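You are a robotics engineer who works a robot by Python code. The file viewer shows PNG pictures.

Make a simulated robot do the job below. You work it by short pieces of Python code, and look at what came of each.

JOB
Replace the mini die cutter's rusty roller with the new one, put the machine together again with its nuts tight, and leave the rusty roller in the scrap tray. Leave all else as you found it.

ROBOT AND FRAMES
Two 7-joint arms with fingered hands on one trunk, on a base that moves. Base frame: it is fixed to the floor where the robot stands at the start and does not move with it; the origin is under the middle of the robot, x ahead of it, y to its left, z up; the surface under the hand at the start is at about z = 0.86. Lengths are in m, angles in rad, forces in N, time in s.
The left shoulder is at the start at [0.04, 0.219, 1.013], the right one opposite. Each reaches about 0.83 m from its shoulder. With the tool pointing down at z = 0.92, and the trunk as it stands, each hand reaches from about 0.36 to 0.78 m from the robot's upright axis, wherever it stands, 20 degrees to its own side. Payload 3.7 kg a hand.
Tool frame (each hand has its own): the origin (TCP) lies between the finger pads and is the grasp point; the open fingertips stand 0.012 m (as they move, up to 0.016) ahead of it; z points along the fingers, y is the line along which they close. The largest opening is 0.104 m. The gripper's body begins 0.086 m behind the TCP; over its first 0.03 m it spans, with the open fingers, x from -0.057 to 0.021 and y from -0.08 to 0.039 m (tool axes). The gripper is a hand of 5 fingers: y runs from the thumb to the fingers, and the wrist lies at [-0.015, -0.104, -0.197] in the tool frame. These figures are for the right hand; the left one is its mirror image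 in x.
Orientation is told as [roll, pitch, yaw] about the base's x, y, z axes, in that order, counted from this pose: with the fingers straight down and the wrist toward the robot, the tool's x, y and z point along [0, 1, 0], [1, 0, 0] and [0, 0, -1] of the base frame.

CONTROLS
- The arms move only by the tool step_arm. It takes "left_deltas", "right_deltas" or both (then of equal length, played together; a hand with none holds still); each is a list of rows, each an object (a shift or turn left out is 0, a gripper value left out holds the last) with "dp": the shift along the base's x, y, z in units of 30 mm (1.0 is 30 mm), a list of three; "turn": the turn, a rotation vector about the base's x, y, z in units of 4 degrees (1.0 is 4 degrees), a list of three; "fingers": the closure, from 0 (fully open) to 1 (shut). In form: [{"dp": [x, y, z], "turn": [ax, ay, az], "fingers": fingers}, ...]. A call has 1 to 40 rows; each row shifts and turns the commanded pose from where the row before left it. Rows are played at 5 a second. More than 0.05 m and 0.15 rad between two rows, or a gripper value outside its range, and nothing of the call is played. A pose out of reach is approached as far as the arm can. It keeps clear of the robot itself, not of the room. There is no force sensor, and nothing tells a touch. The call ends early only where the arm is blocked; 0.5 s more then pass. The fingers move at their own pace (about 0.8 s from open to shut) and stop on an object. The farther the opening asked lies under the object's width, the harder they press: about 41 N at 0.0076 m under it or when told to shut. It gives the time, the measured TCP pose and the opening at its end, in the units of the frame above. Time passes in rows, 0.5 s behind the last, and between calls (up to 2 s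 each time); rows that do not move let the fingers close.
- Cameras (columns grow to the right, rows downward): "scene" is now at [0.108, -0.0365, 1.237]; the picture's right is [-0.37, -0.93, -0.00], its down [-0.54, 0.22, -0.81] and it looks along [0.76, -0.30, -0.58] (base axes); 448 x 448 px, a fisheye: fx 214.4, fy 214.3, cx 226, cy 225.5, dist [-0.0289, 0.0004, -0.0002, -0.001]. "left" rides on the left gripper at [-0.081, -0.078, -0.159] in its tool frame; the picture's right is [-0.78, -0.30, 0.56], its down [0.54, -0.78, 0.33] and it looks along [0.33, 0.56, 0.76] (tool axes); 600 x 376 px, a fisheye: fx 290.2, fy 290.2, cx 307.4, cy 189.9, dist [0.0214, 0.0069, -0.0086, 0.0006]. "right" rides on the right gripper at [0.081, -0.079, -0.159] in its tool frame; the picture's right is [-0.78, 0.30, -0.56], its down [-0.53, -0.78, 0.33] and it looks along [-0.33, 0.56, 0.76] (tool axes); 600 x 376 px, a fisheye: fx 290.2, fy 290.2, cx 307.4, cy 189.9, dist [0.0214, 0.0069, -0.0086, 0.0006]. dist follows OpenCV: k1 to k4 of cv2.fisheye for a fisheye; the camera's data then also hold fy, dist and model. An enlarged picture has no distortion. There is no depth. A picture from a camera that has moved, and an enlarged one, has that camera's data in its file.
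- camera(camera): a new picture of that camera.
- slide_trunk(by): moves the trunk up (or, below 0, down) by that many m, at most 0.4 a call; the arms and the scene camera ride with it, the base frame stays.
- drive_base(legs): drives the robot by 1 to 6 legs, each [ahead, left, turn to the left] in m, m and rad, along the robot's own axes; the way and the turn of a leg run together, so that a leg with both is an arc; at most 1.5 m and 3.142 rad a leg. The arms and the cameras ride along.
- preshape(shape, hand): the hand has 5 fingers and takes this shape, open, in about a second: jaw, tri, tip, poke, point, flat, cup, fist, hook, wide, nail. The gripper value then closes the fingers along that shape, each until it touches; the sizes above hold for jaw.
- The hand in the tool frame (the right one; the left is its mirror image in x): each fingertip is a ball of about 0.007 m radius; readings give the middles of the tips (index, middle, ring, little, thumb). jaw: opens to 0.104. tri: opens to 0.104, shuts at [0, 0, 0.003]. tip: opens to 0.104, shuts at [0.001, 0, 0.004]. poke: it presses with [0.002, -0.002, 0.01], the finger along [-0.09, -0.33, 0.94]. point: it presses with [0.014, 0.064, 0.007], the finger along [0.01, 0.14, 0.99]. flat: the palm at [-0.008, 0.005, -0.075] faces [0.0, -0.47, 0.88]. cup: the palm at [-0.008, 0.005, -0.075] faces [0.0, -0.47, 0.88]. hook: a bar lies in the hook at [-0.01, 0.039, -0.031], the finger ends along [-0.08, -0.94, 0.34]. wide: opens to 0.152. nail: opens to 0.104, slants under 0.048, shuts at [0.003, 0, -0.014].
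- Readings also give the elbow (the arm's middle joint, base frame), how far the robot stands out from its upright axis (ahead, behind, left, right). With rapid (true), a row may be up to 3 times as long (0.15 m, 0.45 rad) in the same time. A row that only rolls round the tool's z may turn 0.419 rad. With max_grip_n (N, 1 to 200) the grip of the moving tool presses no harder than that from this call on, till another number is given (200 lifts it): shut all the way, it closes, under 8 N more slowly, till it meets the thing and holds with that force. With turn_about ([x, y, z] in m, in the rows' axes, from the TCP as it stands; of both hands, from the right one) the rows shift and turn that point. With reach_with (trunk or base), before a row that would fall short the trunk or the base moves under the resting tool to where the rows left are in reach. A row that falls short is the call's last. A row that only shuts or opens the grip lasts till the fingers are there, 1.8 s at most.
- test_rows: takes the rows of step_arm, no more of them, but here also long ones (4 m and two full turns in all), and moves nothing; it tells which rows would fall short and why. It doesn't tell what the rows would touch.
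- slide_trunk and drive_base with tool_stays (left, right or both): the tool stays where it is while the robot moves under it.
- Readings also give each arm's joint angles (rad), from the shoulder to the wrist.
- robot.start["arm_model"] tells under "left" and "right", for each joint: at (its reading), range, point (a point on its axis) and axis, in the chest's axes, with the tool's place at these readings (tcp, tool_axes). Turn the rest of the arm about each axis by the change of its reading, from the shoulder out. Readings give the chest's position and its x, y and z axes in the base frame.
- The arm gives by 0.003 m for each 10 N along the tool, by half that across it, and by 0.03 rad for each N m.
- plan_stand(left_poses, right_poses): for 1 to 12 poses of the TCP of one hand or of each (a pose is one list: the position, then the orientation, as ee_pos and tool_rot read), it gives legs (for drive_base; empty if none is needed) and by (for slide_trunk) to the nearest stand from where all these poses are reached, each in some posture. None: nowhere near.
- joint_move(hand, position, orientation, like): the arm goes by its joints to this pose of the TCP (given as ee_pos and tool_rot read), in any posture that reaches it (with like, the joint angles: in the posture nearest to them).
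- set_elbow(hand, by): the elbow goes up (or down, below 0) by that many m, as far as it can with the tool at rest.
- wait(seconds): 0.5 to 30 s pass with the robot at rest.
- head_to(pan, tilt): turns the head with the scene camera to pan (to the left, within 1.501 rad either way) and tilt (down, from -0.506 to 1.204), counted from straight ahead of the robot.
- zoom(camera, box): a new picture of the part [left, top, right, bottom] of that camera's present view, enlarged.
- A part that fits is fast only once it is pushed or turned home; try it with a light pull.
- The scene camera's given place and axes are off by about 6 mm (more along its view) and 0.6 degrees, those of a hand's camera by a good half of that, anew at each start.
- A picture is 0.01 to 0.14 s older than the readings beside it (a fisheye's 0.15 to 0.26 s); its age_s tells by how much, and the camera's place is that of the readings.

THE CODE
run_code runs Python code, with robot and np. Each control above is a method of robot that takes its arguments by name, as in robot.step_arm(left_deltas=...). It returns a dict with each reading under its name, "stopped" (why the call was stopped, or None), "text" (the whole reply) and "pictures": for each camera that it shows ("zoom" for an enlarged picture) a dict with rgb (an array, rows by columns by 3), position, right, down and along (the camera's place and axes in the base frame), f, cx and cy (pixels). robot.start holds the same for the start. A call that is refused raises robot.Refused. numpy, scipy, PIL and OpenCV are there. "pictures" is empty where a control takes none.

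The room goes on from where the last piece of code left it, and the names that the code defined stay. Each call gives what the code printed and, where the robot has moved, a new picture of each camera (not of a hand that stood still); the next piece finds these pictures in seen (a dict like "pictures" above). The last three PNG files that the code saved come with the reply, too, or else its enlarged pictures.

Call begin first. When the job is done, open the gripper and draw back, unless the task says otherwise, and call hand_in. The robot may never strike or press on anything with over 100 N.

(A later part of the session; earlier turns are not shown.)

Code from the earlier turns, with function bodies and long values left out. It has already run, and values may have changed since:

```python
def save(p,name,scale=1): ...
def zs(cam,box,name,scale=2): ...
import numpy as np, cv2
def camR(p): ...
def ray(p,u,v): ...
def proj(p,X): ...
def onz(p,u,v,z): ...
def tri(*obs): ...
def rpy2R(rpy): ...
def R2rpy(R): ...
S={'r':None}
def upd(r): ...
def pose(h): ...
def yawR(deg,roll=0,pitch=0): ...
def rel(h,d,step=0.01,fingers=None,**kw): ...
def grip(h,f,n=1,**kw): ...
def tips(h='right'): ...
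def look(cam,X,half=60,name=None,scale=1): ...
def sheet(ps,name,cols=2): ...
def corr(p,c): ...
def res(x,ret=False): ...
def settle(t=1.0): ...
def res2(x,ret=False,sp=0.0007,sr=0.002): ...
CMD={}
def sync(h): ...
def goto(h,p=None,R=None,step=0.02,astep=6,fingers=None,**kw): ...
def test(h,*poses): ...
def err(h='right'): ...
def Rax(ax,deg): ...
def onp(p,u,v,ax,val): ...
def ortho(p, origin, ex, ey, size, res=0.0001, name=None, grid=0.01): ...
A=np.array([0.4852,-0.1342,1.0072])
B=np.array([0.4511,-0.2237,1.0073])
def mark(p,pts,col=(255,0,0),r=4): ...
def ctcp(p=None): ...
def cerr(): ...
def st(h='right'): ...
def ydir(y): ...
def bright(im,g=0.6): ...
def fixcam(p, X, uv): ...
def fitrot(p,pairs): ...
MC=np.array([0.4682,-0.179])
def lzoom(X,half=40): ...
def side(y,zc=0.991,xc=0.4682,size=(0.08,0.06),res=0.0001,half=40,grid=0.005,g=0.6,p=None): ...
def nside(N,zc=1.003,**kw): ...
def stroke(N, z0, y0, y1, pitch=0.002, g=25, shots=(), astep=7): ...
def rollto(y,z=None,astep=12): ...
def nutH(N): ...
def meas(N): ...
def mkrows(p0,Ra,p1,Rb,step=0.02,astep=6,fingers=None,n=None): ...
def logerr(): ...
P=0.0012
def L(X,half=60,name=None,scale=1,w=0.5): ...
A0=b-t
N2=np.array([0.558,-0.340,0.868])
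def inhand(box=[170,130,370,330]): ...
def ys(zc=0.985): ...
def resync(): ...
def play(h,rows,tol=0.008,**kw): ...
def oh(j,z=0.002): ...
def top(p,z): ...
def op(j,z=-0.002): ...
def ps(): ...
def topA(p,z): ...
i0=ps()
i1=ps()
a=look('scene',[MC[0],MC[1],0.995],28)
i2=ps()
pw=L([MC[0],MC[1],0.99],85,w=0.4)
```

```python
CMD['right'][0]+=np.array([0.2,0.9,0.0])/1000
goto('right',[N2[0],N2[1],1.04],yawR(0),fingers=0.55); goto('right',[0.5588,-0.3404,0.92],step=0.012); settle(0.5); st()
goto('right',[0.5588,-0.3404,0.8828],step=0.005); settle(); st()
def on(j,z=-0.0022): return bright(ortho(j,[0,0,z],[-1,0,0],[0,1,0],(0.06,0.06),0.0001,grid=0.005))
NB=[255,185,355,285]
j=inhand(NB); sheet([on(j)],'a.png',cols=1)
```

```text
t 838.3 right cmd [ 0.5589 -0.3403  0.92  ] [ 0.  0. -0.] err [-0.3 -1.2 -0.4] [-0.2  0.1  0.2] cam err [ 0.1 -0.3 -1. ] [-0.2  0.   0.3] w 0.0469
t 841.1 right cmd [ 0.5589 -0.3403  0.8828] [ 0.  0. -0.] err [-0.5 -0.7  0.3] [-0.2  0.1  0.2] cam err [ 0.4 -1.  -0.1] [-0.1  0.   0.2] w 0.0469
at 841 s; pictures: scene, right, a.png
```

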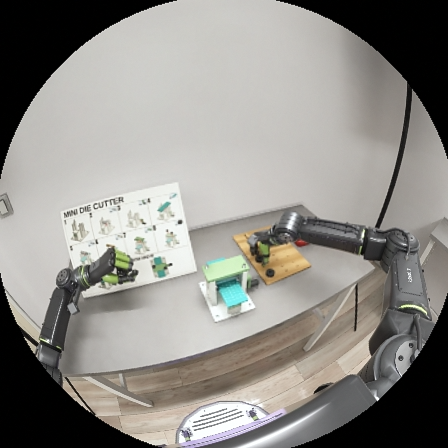

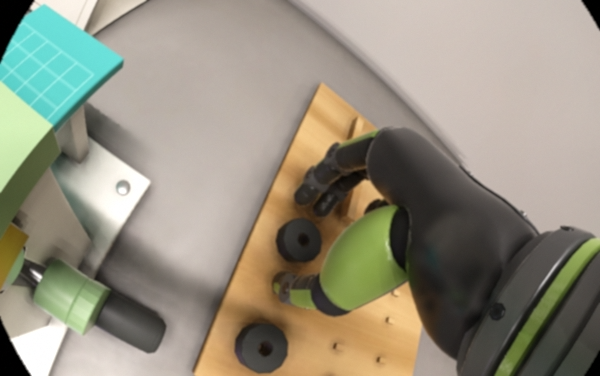

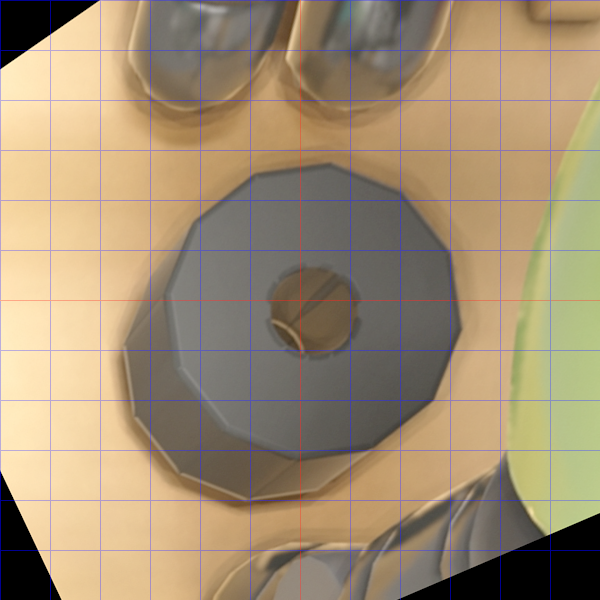

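```python
goto('right',CMD['right'][0]+[0,-0.0012,0],yawR(8.5)); settle(0.5)
grip('right',1,max_grip_n=8); settle(0.5); st(); print(np.array(S['r']['right_fingertips'])[[0,1,4]])
rel('right',[0,0,0.015],step=0.003); settle(0.5); j1=inhand(NB)
assert S['r']['right_gripper_width']>0.015
goto('right',[N2[0],N2[1],1.05],step=0.012); goto('right',[A[0],A[1],1.045],yawR(0),step=0.012); S['yaw']=0
goto('right',[A[0]+0.001,A[1],1.019],step=0.005); settle(); st()
j2=inhand(NB); i1=nside(A,zc=1.008); a=look('scene',A,20)
sheet([on(j1),on(j2),i1,bright(cv2.resize(a['rgb'],(600,600)))],'a.png')
```

```text
t 844.4 right cmd [ 0.5589 -0.3415  0.8828] [0.  0.  8.5] err [1.3 0.4 0.4] [-0.3 -0.2  0.3] cam err [ 1.5  0.6 -0.8] [-0.4 -0.1  0.3] w 0.0237
[[ 0.0094  0.0182  0.0034]
 [-0.0077  0.0157  0.0033]
 [ 0.0005 -0.0216  0.003 ]]
t 856.9 right cmd [ 0.4863 -0.1342  1.019 ] [0. 0. 0.] err [ 0.5  0.4 -0.1] [-0.3 -0.3 -0. ] cam err [ 0.1 -0.4 -0.7] [-0.2 -0.3  0. ] w 0.0235
at 857 s; pictures: scene, right, a.png
```

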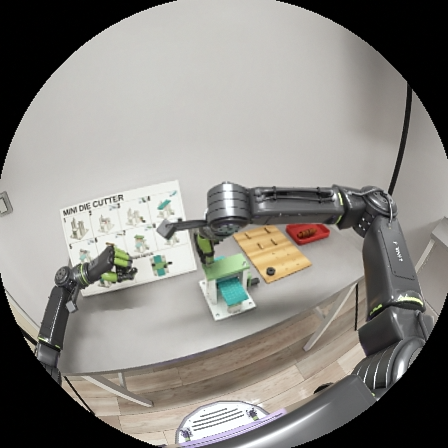

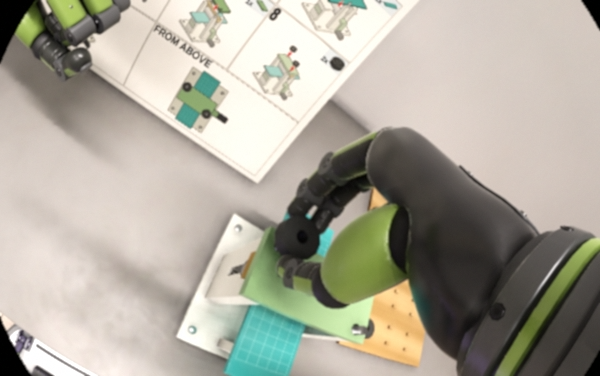

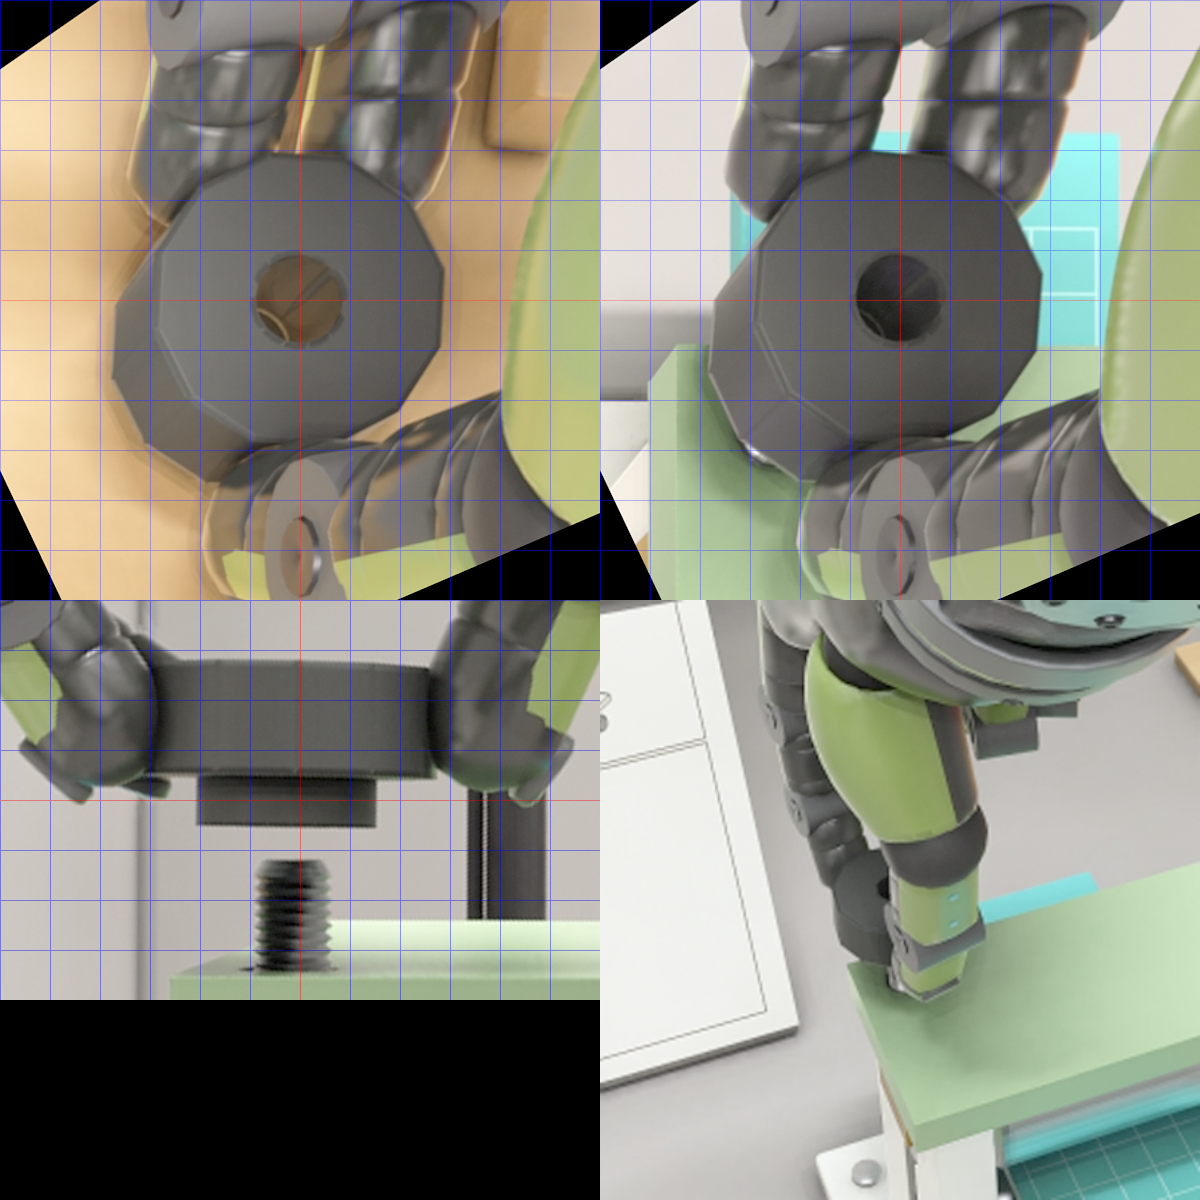

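```python
rel('right',[-0.0006,-0.015,0],step=0.004); settle(); st()
j=inhand([235,185,345,295])
zs_=CMD['right'][0][2]-1.002
a=bright(ortho(j,[0.015,0,zs_],[-1,0,0],[0,1,0],(0.06,0.06),0.0001,grid=0.005))
b=on(j,-0.0028)
sheet([a,b],'a.png')
```

```text
t 859.1 right cmd [ 0.4857 -0.1492  1.019 ] [0. 0. 0.] err [-0.2  0.9  1.1] [-0.3 -0.3 -0. ] cam err [ 1.   0.9 -0.2] [-0.1 -0.3 -0. ] w 0.0246
at 859 s; pictures: scene, right, a.png
```

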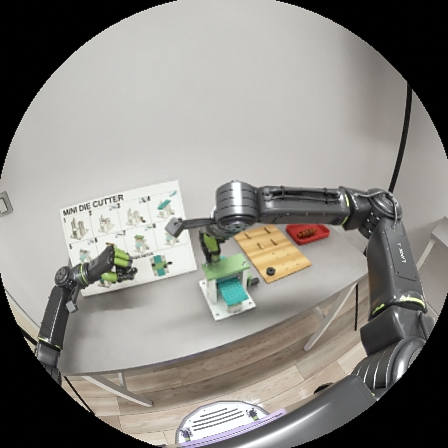

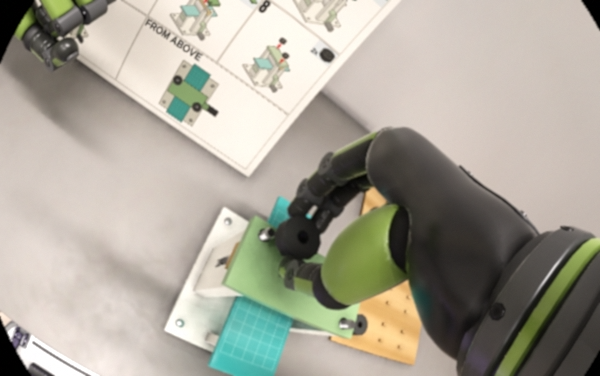

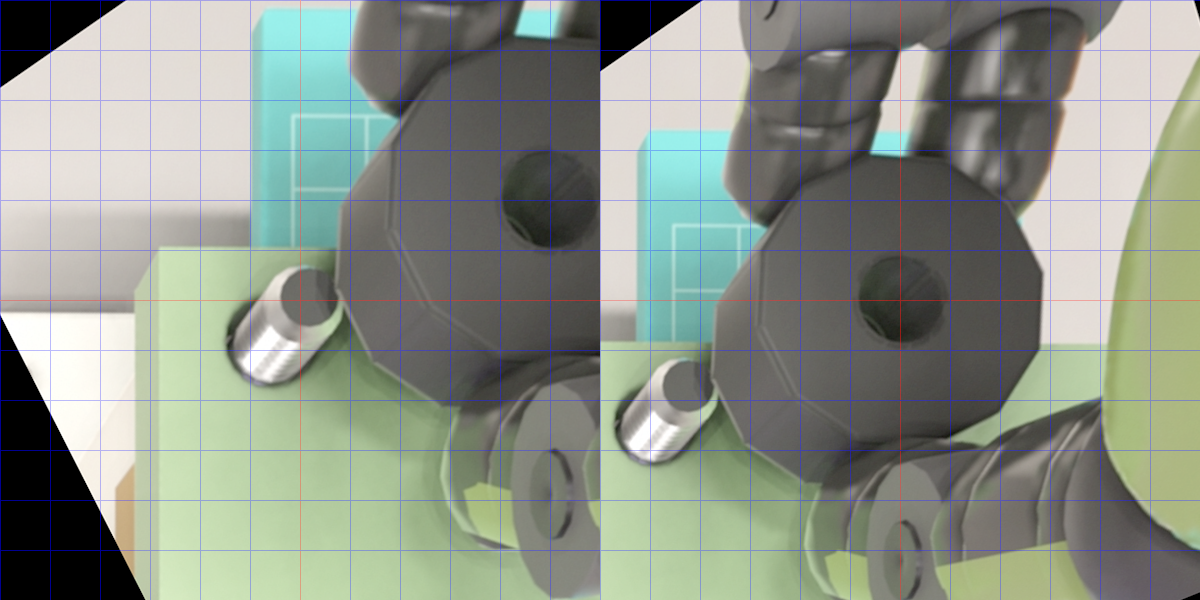

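```python
goto('right',CMD['right'][0]+[0.0003,0.0138,0],Rax([1,0,0],-1.0)@Rax([0,1,0],1.2)@CMD['right'][1],step=0.004); settle(); st(); i0=nside(A,zc=1.005)
rel('right',[0,0,-0.0027],step=0.0009); settle(0.5); st(); i1=nside(A,zc=1.005)
sheet([i0,i1],'a.png')
```

```text
t 861.2 right cmd [ 0.486  -0.1354  1.019 ] [-1.   1.2 -0. ] err [-0.2 -0.4 -0.8] [-0.3 -0.3  0.1] cam err [-0.7 -0.1 -1.7] [-0.2 -0.3  0. ] w 0.0245
t 862.8 right cmd [ 0.486  -0.1354  1.0163] [-1.   1.2 -0. ] err [-0.3  0.2 -0.4] [-0.3 -0.3  0.1] cam err [ 0.3  1.4 -1.7] [-0.2 -0.4 -0.1] w 0.0231
at 863 s; pictures: scene, right, a.png
```

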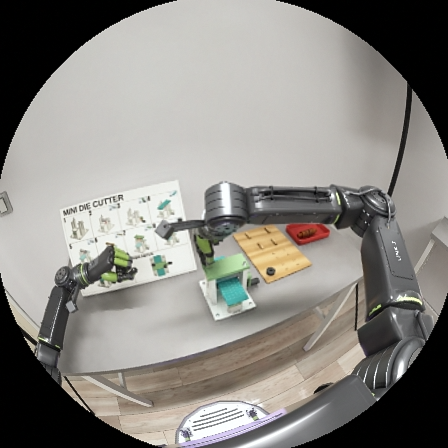

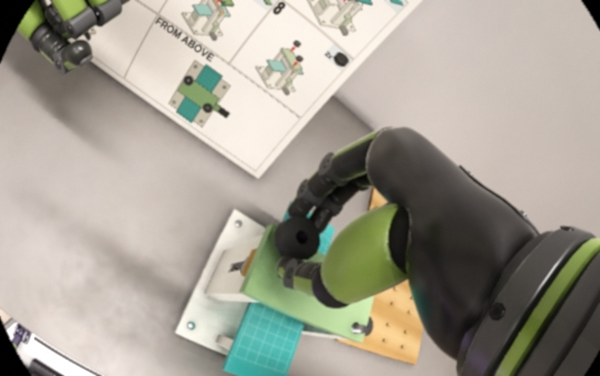

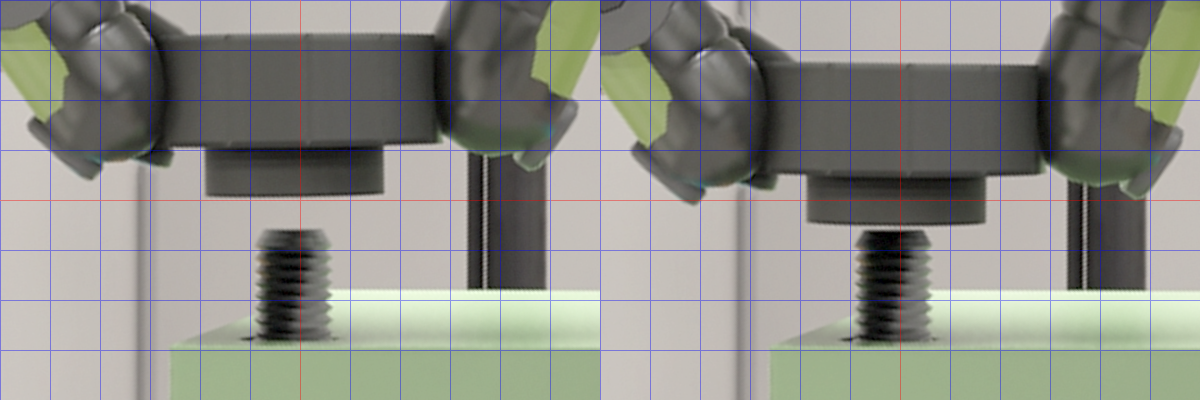

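```python
rel('right',[0.0003,0,-0.0036],step=0.0006); settle(0.5); st(); i0=nside(A,zc=1.005)
rel('right',[0,0,-0.0036],step=0.0006); settle(0.5); st(); i1=nside(A,zc=1.005)
sheet([i0,i1,on(inhand(NB),-0.0028)],'a.png')
```

```text
t 864.8 right cmd [ 0.4863 -0.1354  1.0127] [-1.   1.2 -0. ] err [-0.1 -1.  -0.2] [-0.3 -0.3  0.1] cam err [-0.3 -0.7 -0.2] [-0.1 -0.4  0. ] w 0.0231
t 866.6 right cmd [ 0.4863 -0.1354  1.0091] [-1.   1.2 -0. ] err [-0.2 -1.3 -0.7] [-0.3 -0.3  0.1] cam err [ 0.2 -1.2  0.1] [-0.2 -0.4  0. ] w 0.0228
at 867 s; pictures: scene, right, a.png
```

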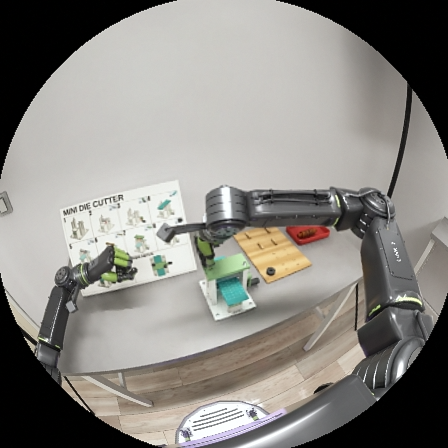

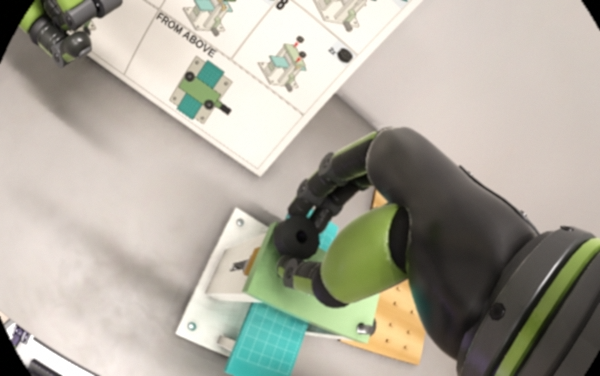

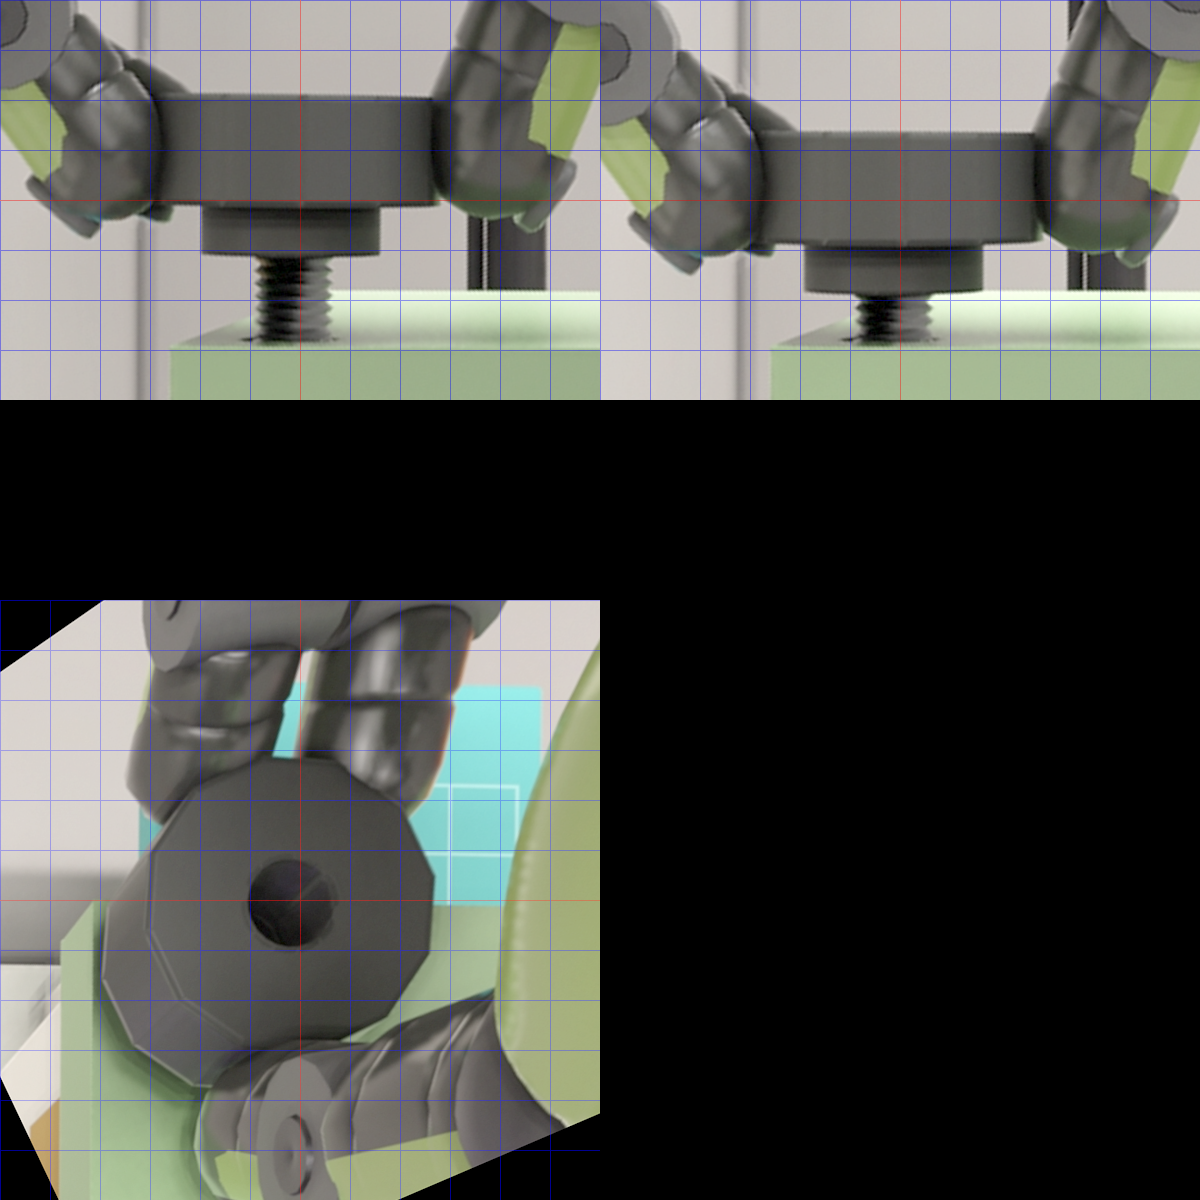

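```python
play('right',[{'fingers':f} for f in (0.76,0.72,0.68,0.60,0.5)]); settle(0.5)
A2=np.array([0.4856,-0.1344,1.0072])
goto('right',[A2[0],A2[1],1.0094],yawR(0)); t,b,im=meas(A); print(round(b-t-A0,1)); ims=[im]; hA=(b-t-A0)/1e4
for k in range(2):
    z0=1.0072+hA-0.0025
    rollto(165,z=z0); e0=logerr()
    grip('right',1,max_grip_n=15); rel('right',[0,0,-0.0006])
    stroke(A2,z0-0.0006,165,-75,pitch=P,g=15); e1=logerr(); ey=err()[1][2]
    grip('right',0.5); rollto(0); e2=logerr(); t,b,im=meas(A); hA=(b-t-A0)/1e4; print(k,round(hA*1000,2),e0.round(1),e1.round(1),e2.round(1),round(ey,1)); ims.append(im)
sheet(ims,'a.png')
```

```text
46.9
0 3.94 [-0.9 -0.2  1.1] [1.  1.  0.6] [ 1.4 -1.   0.3] -0.2
1 3.19 [0.6 0.2 1.1] [-1.1 -0.2 -0.7] [ 0.3  0.  -0.1] 0.1
at 905 s; pictures: scene, right, a.png
```

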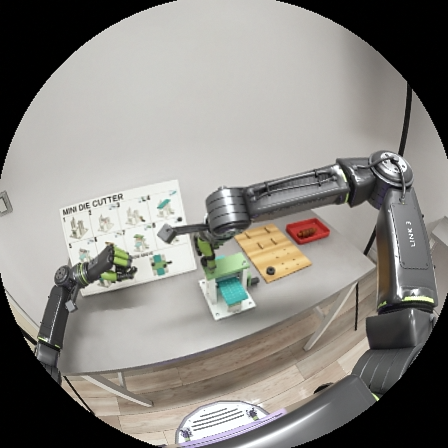

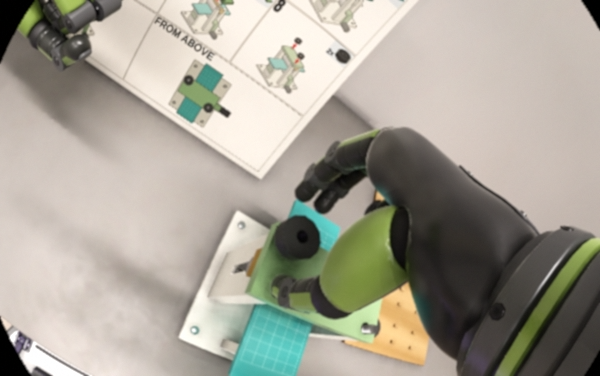

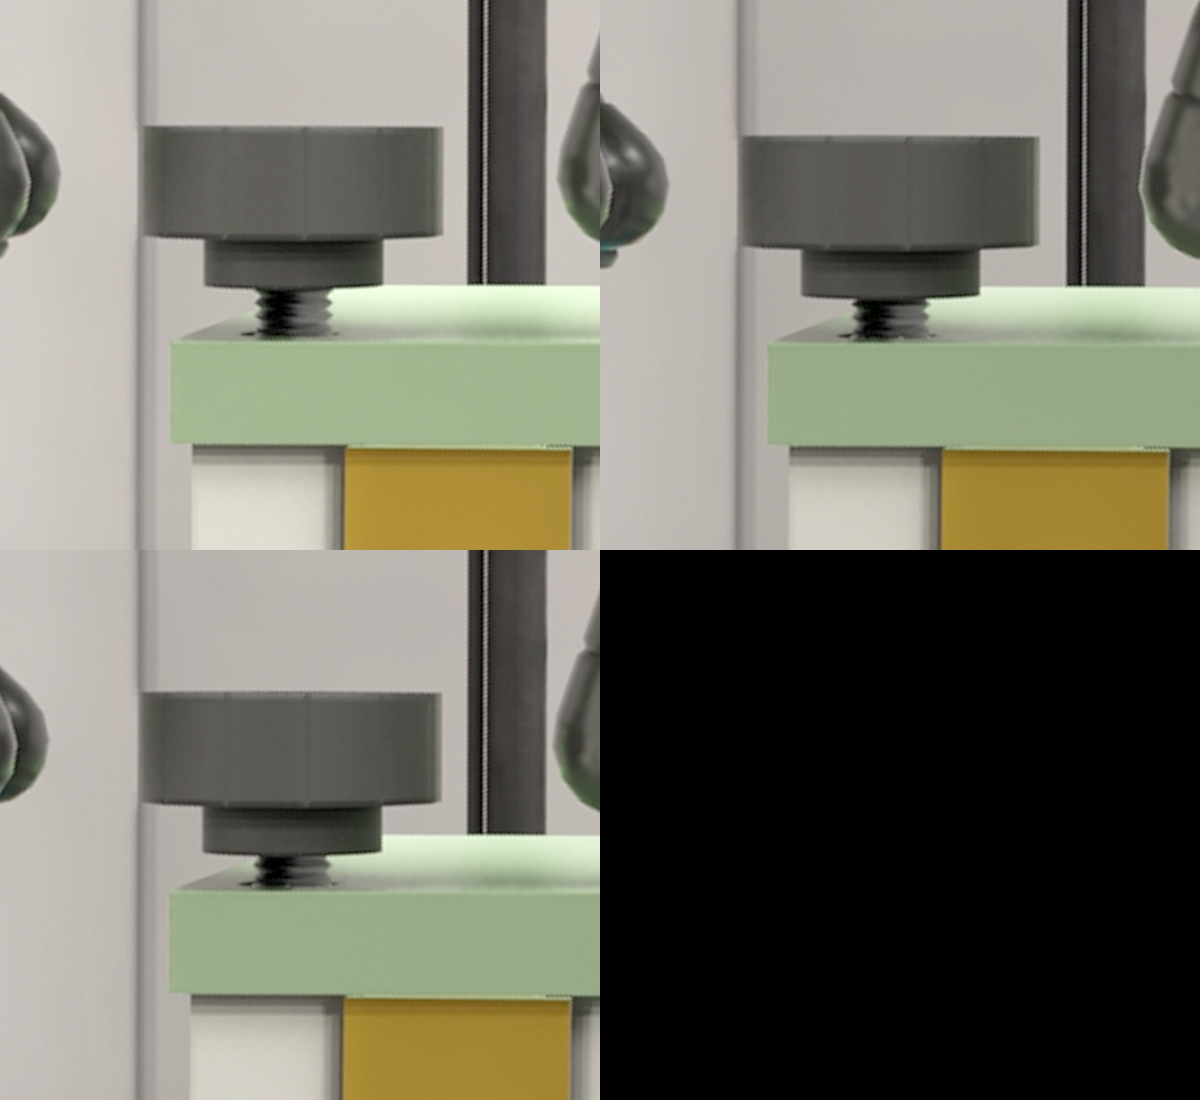

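```python
ims=[]
for k in range(3):
    z0=1.0072+hA-0.0025
    rollto(165,z=z0); e0=logerr()
    stroke(A2,z0,165,-75,pitch=P,g=15); e1=logerr(); ey=err()[1][2]
    grip('right',0.5); rollto(0); e2=logerr(); t,b,im=meas(A); hA=(b-t-A0)/1e4; print(k,round(hA*1000,2),e0.round(1),e1.round(1),e2.round(1),round(ey,1)); ims.append(im)
goto('right',[A2[0],A2[1],1.055],step=0.01)
goto('right',[0.486,-0.3425,1.04],yawR(0),fingers=0.55); goto('right',[0.486,-0.3425,0.92],step=0.012); settle(0.5); st()
goto('right',[0.486,-0.3425,0.8828],step=0.005); settle(); st()
j=inhand(NB); sheet([ims[-1],on(j)],'a.png')
```

```text
0 2.45 [-0.4 -1.8 -0. ] [-0.1  0.1 -0.1] [0.6 0.1 0.7] -0.2
1 1.61 [-0.9  0.2  0.1] [ 1.  -0.7  0.9] [-0.1  0.  -0. ] -0.4
2 0.8 [-0.3 -0.1  0.3] [-0.8  0.8 -0.1] [ 0.1 -1.3 -0.6] -0.2
t 964.7 right cmd [ 0.486  -0.3424  0.92  ] [-0.  0. -0.] err [-1.  -1.1 -0.1] [-0.2  0.  -0.1] cam err [ 1.  -0.9 -0.8] [-0.1 -0.1 -0.1] w 0.0446
t 967.8 right cmd [ 0.486  -0.3424  0.8828] [-0.  0. -0.] err [-0.8 -0.1 -0.6] [-0.1  0.  -0.1] cam err [ 0.5 -0.2 -0.6] [-0.2 -0.1 -0.1] w 0.0446
at 968 s; pictures: scene, right, a.png
```

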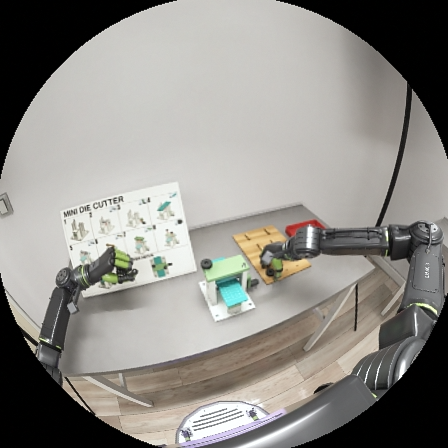

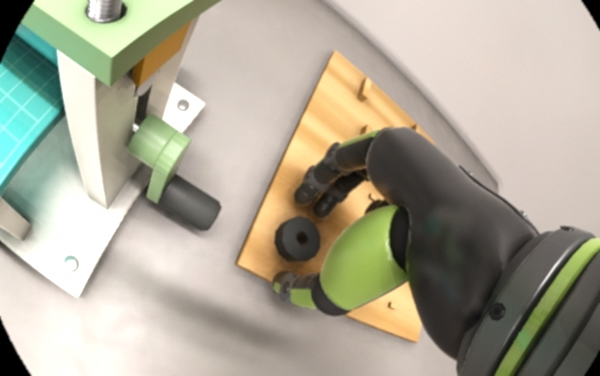

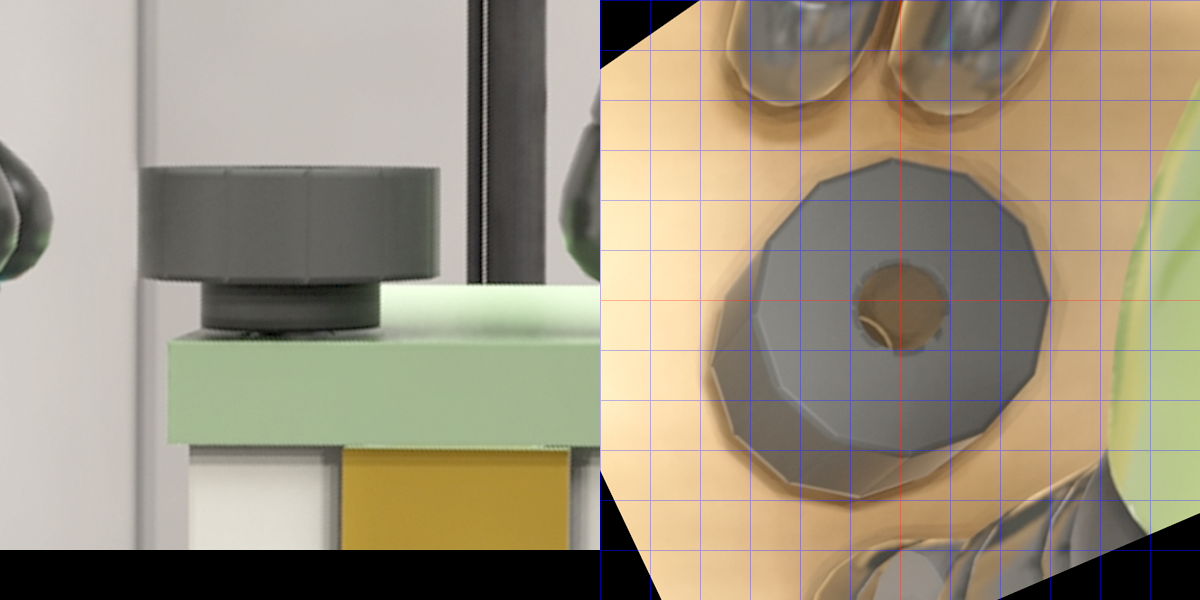

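```python
goto('right',R=yawR(-11)); settle(0.5)
grip('right',1,max_grip_n=8); settle(0.5); st(); print(np.array(S['r']['right_fingertips'])[[0,1,4]])
rel('right',[0,0,0.015],step=0.003); settle(0.5); j1=inhand(NB)
assert S['r']['right_gripper_width']>0.015
goto('right',[0.486,-0.3425,1.05],step=0.012); goto('right',[B[0],B[1]-0.016,1.045],yawR(0),step=0.012); S['yaw']=0
goto('right',[B[0]+0.0006,B[1]-0.016,1.019],step=0.005); settle(); st()
j=inhand([235,185,345,295])
zs_=CMD['right'][0][2]-1.002
a=bright(ortho(j,[0.016,0,zs_],[-1,0,0],[0,1,0],(0.06,0.06),0.0001,grid=0.005))
sheet([a,on(j,-0.0028),nside(B,zc=1.008)],'a.png')
```

```text
t 970.8 right cmd [ 0.486  -0.3424  0.8828] [  0.   0. -11.] err [-0.2 -1.2  0.5] [-0.1 -0.4 -0.1] cam err [ 0.3 -0.3 -0.4] [-0.1 -0.4 -0.2] w 0.0219
[[ 0.0087  0.0183  0.004 ]
 [-0.0089  0.017   0.0041]
 [-0.0003 -0.0192  0.0033]]
t 980.9 right cmd [ 0.4518 -0.2398  1.019 ] [-0.  0. -0.] err [-0.6 -0.6 -0.9] [-0.3  0.1 -0.2] cam err [ 1.   0.5 -0.2] [-0.3  0.2 -0.2] w 0.0221
at 981 s; pictures: scene, right, a.png
```

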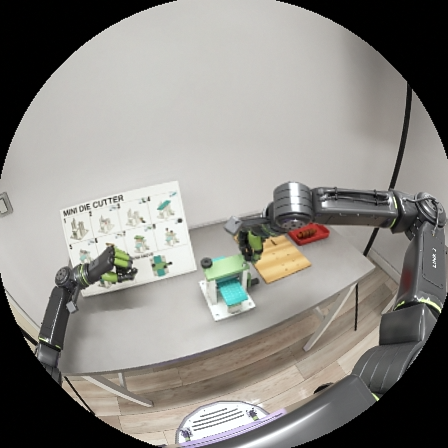

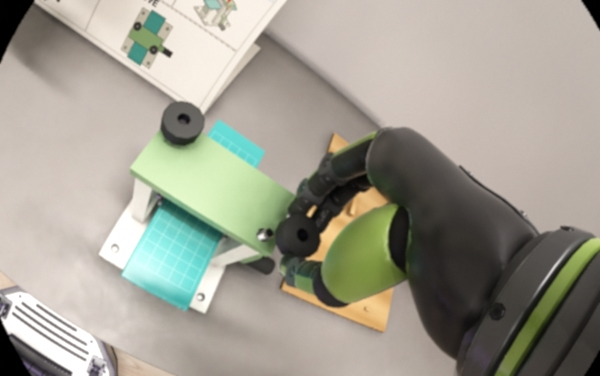

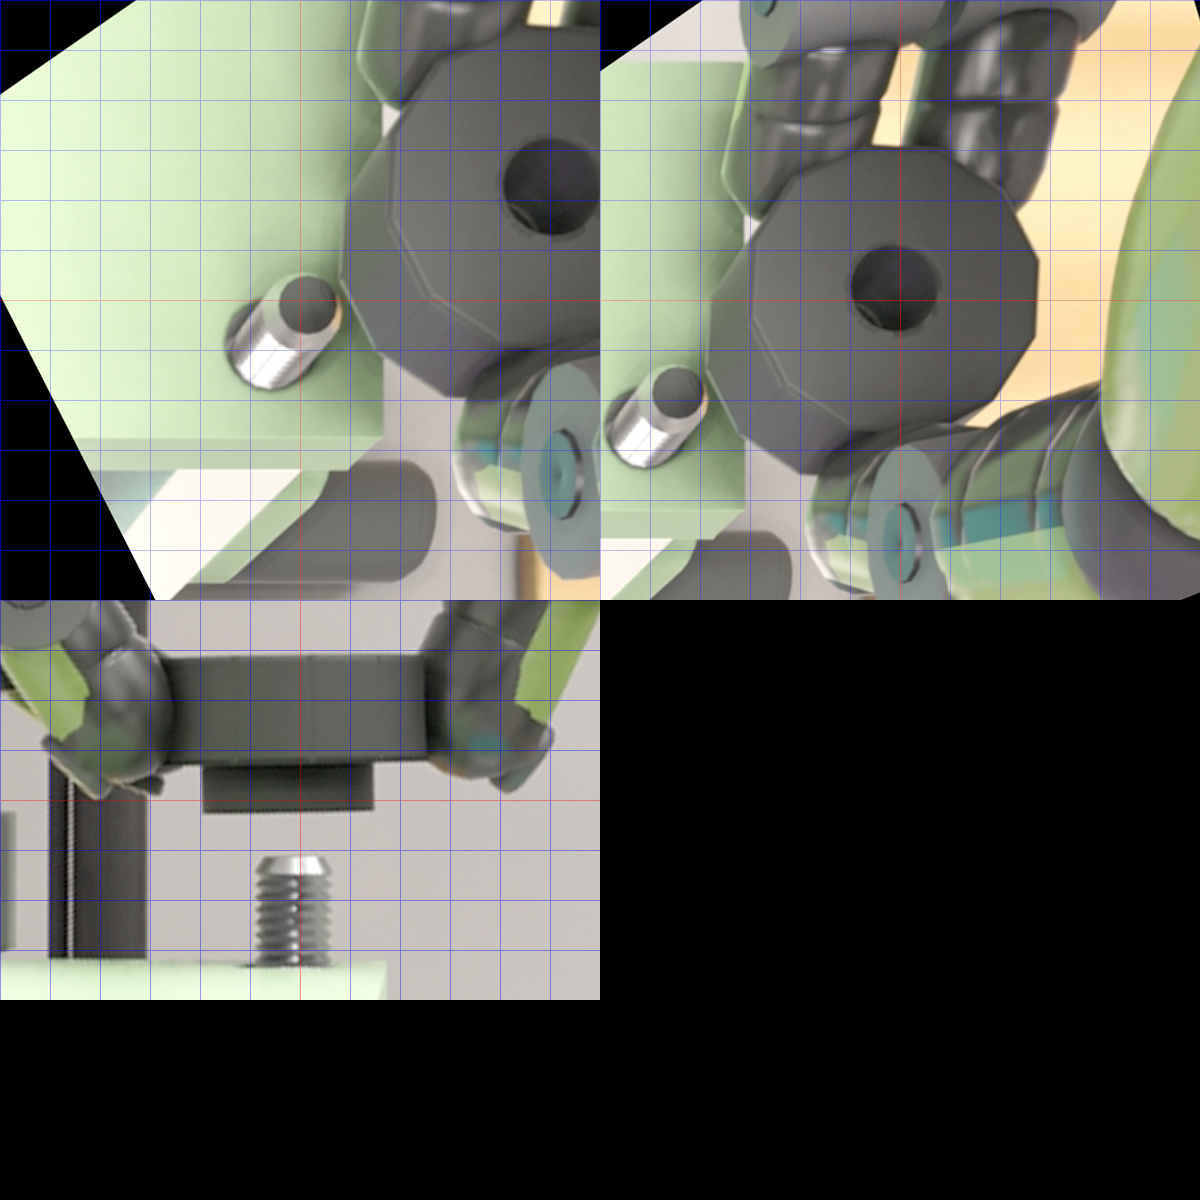

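```python
goto('right',CMD['right'][0]+[-0.0011,0.0146,0],Rax([0,1,0],-0.7)@CMD['right'][1],step=0.004); settle(); st(); i0=nside(B,zc=1.005)
rel('right',[0,0,-0.0033],step=0.0009); settle(0.5); st(); i1=nside(B,zc=1.005)
sheet([i0,i1],'a.png')
```

```text
t 983.1 right cmd [ 0.4506 -0.2251  1.019 ] [-0.  -0.7 -0. ] err [-0.5  0.3  0.6] [-0.3 -0.2 -0.3] cam err [ 0.4 -0.5  1.6] [-0.2 -0.3 -0.2] w 0.022
t 984.7 right cmd [ 0.4506 -0.2251  1.0157] [-0.  -0.7 -0. ] err [-0.2  1.2 -0.1] [-0.3 -0.2 -0.3] cam err [-0.2  0.6  0.3] [-0.2 -0.3 -0.3] w 0.022
at 985 s; pictures: scene, right, a.png
```

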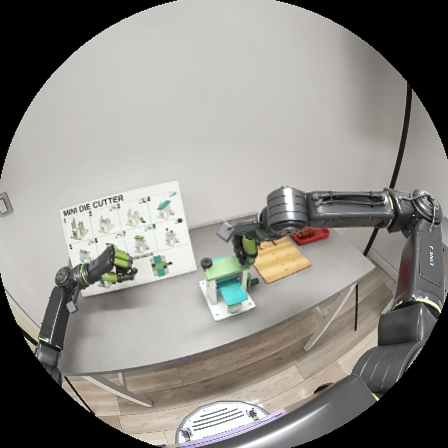

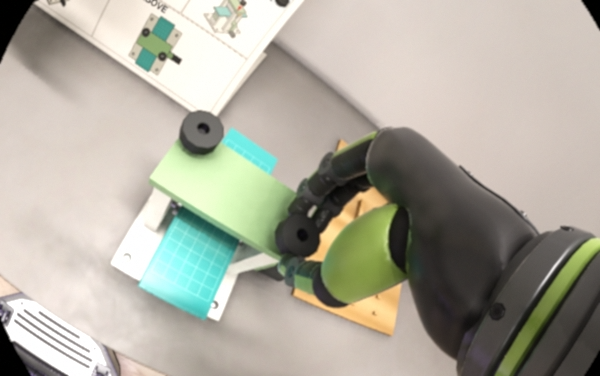

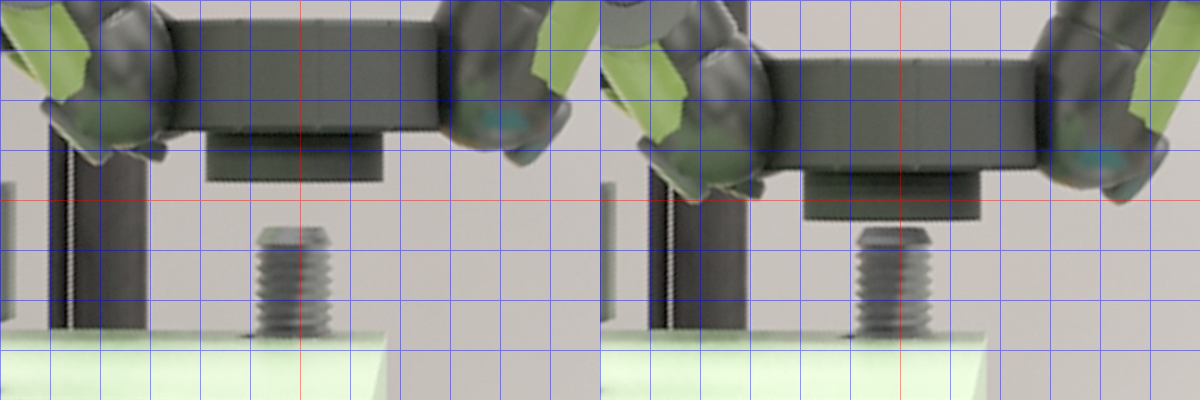

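```python
rel('right',[0,0,-0.0036],step=0.0006); settle(0.5); st(); i0=nside(B,zc=1.005)
rel('right',[0,0,-0.0036],step=0.0006); settle(0.5); st(); i1=nside(B,zc=1.005)
sheet([i0,i1,on(inhand(NB),-0.0034)],'a.png')
```

```text
t 986.7 right cmd [ 0.4506 -0.2251  1.0121] [-0.  -0.7 -0. ] err [0.1 0.7 0.5] [-0.3 -0.2 -0.3] cam err [-0.3 -0.5 -0. ] [-0.2 -0.2 -0.3] w 0.022
t 988.6 right cmd [ 0.4506 -0.2251  1.0085] [-0.  -0.7 -0. ] err [-0.6  0.1  0.8] [-0.3 -0.3 -0.3] cam err [-0.2  0.2  0.8] [-0.2 -0.3 -0.3] w 0.0221
at 989 s; pictures: scene, right, a.png
```

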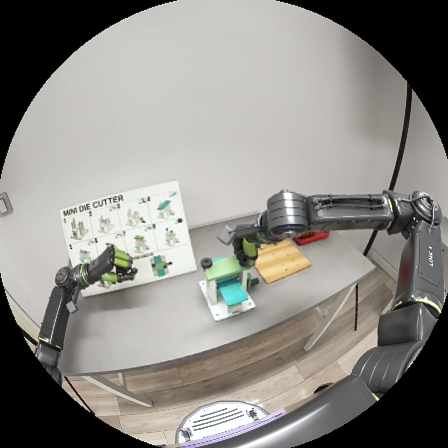

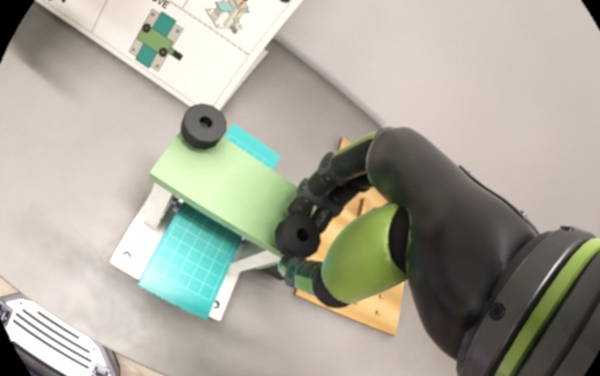

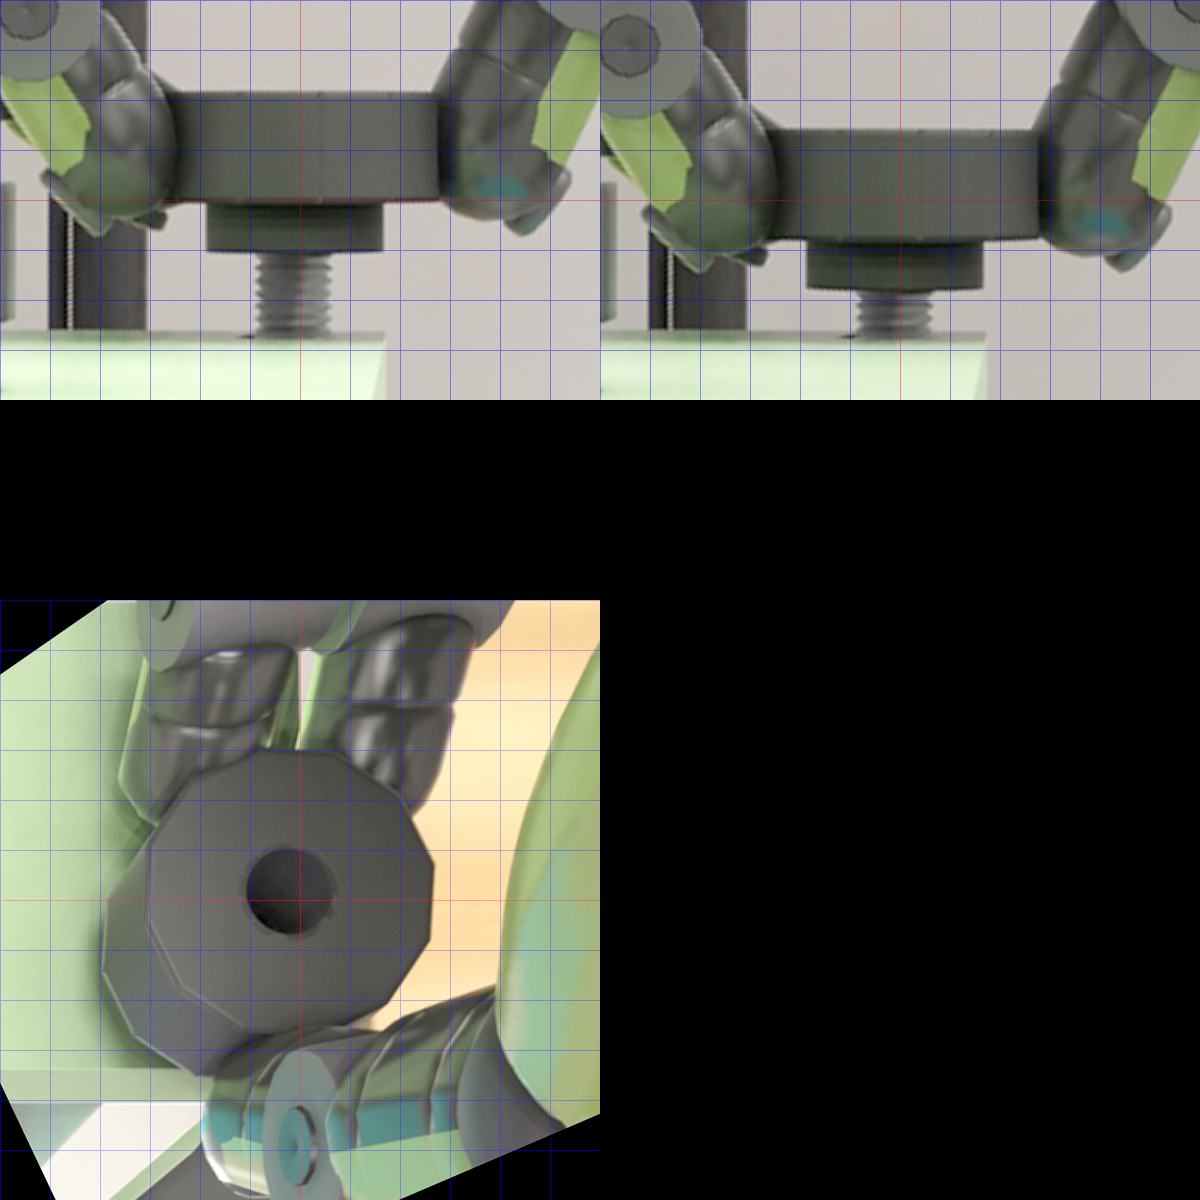

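```python
play('right',[{'fingers':f} for f in (0.76,0.72,0.68,0.60,0.5)]); settle(0.5)
B2=np.array([0.4513,-0.2240,1.0072])
goto('right',[B2[0],B2[1],1.0094],yawR(0)); t,b,im=meas(B); B0=b-t-47.0; print(round(b-t,1)); ims=[im]; hB=0.0047
for k in range(5):
    z0=1.0072+hB-0.0025
    rollto(165,z=z0); e0=logerr()
    dz=0.0006 if k==0 else 0
    if k==0: grip('right',1,max_grip_n=15); rel('right',[0,0,-dz])
    stroke(B2,z0-dz,165,-75,pitch=P,g=15); e1=logerr(); ey=err()[1][2]
    grip('right',0.5); rollto(0); e2=logerr(); t,b,im=meas(B); hn=(b-t-B0)/1e4; print(k,round(hn*1000,2),e0.round(1),e1.round(1),e2.round(1),round(ey,1)); ims.append(im)
    if hn>hB-0.0002: hB=hn; break
    hB=hn
sheet([ims[0],ims[1],ims[-2],ims[-1]],'a.png')
```

```text
403.1
0 3.9 [ 0.9  0.2 -1. ] [ 0.2 -0.4  0.8] [-0.4 -0.9 -0.1] -0.5
1 3.17 [-0.2 -0.3  0.2] [ 1.5 -1.1  0.4] [ 1.  -1.1 -0.9] -0.5
2 2.48 [ 0.2 -1.  -0.8] [ 0.3 -1.3 -0.1] [-0.5 -1.4  0.4] -0.6
3 1.59 [ 0.9 -0.3 -0.4] [ 2.2  0.3 -1.1] [ 0.2 -1.7 -0.3] -0.7
4 0.78 [-0.1  0.5 -0.6] [ 1.4 -0.6  0.1] [ 0.7 -0.8  0.1] -0.7
at 1078 s; pictures: scene, right, a.png
```

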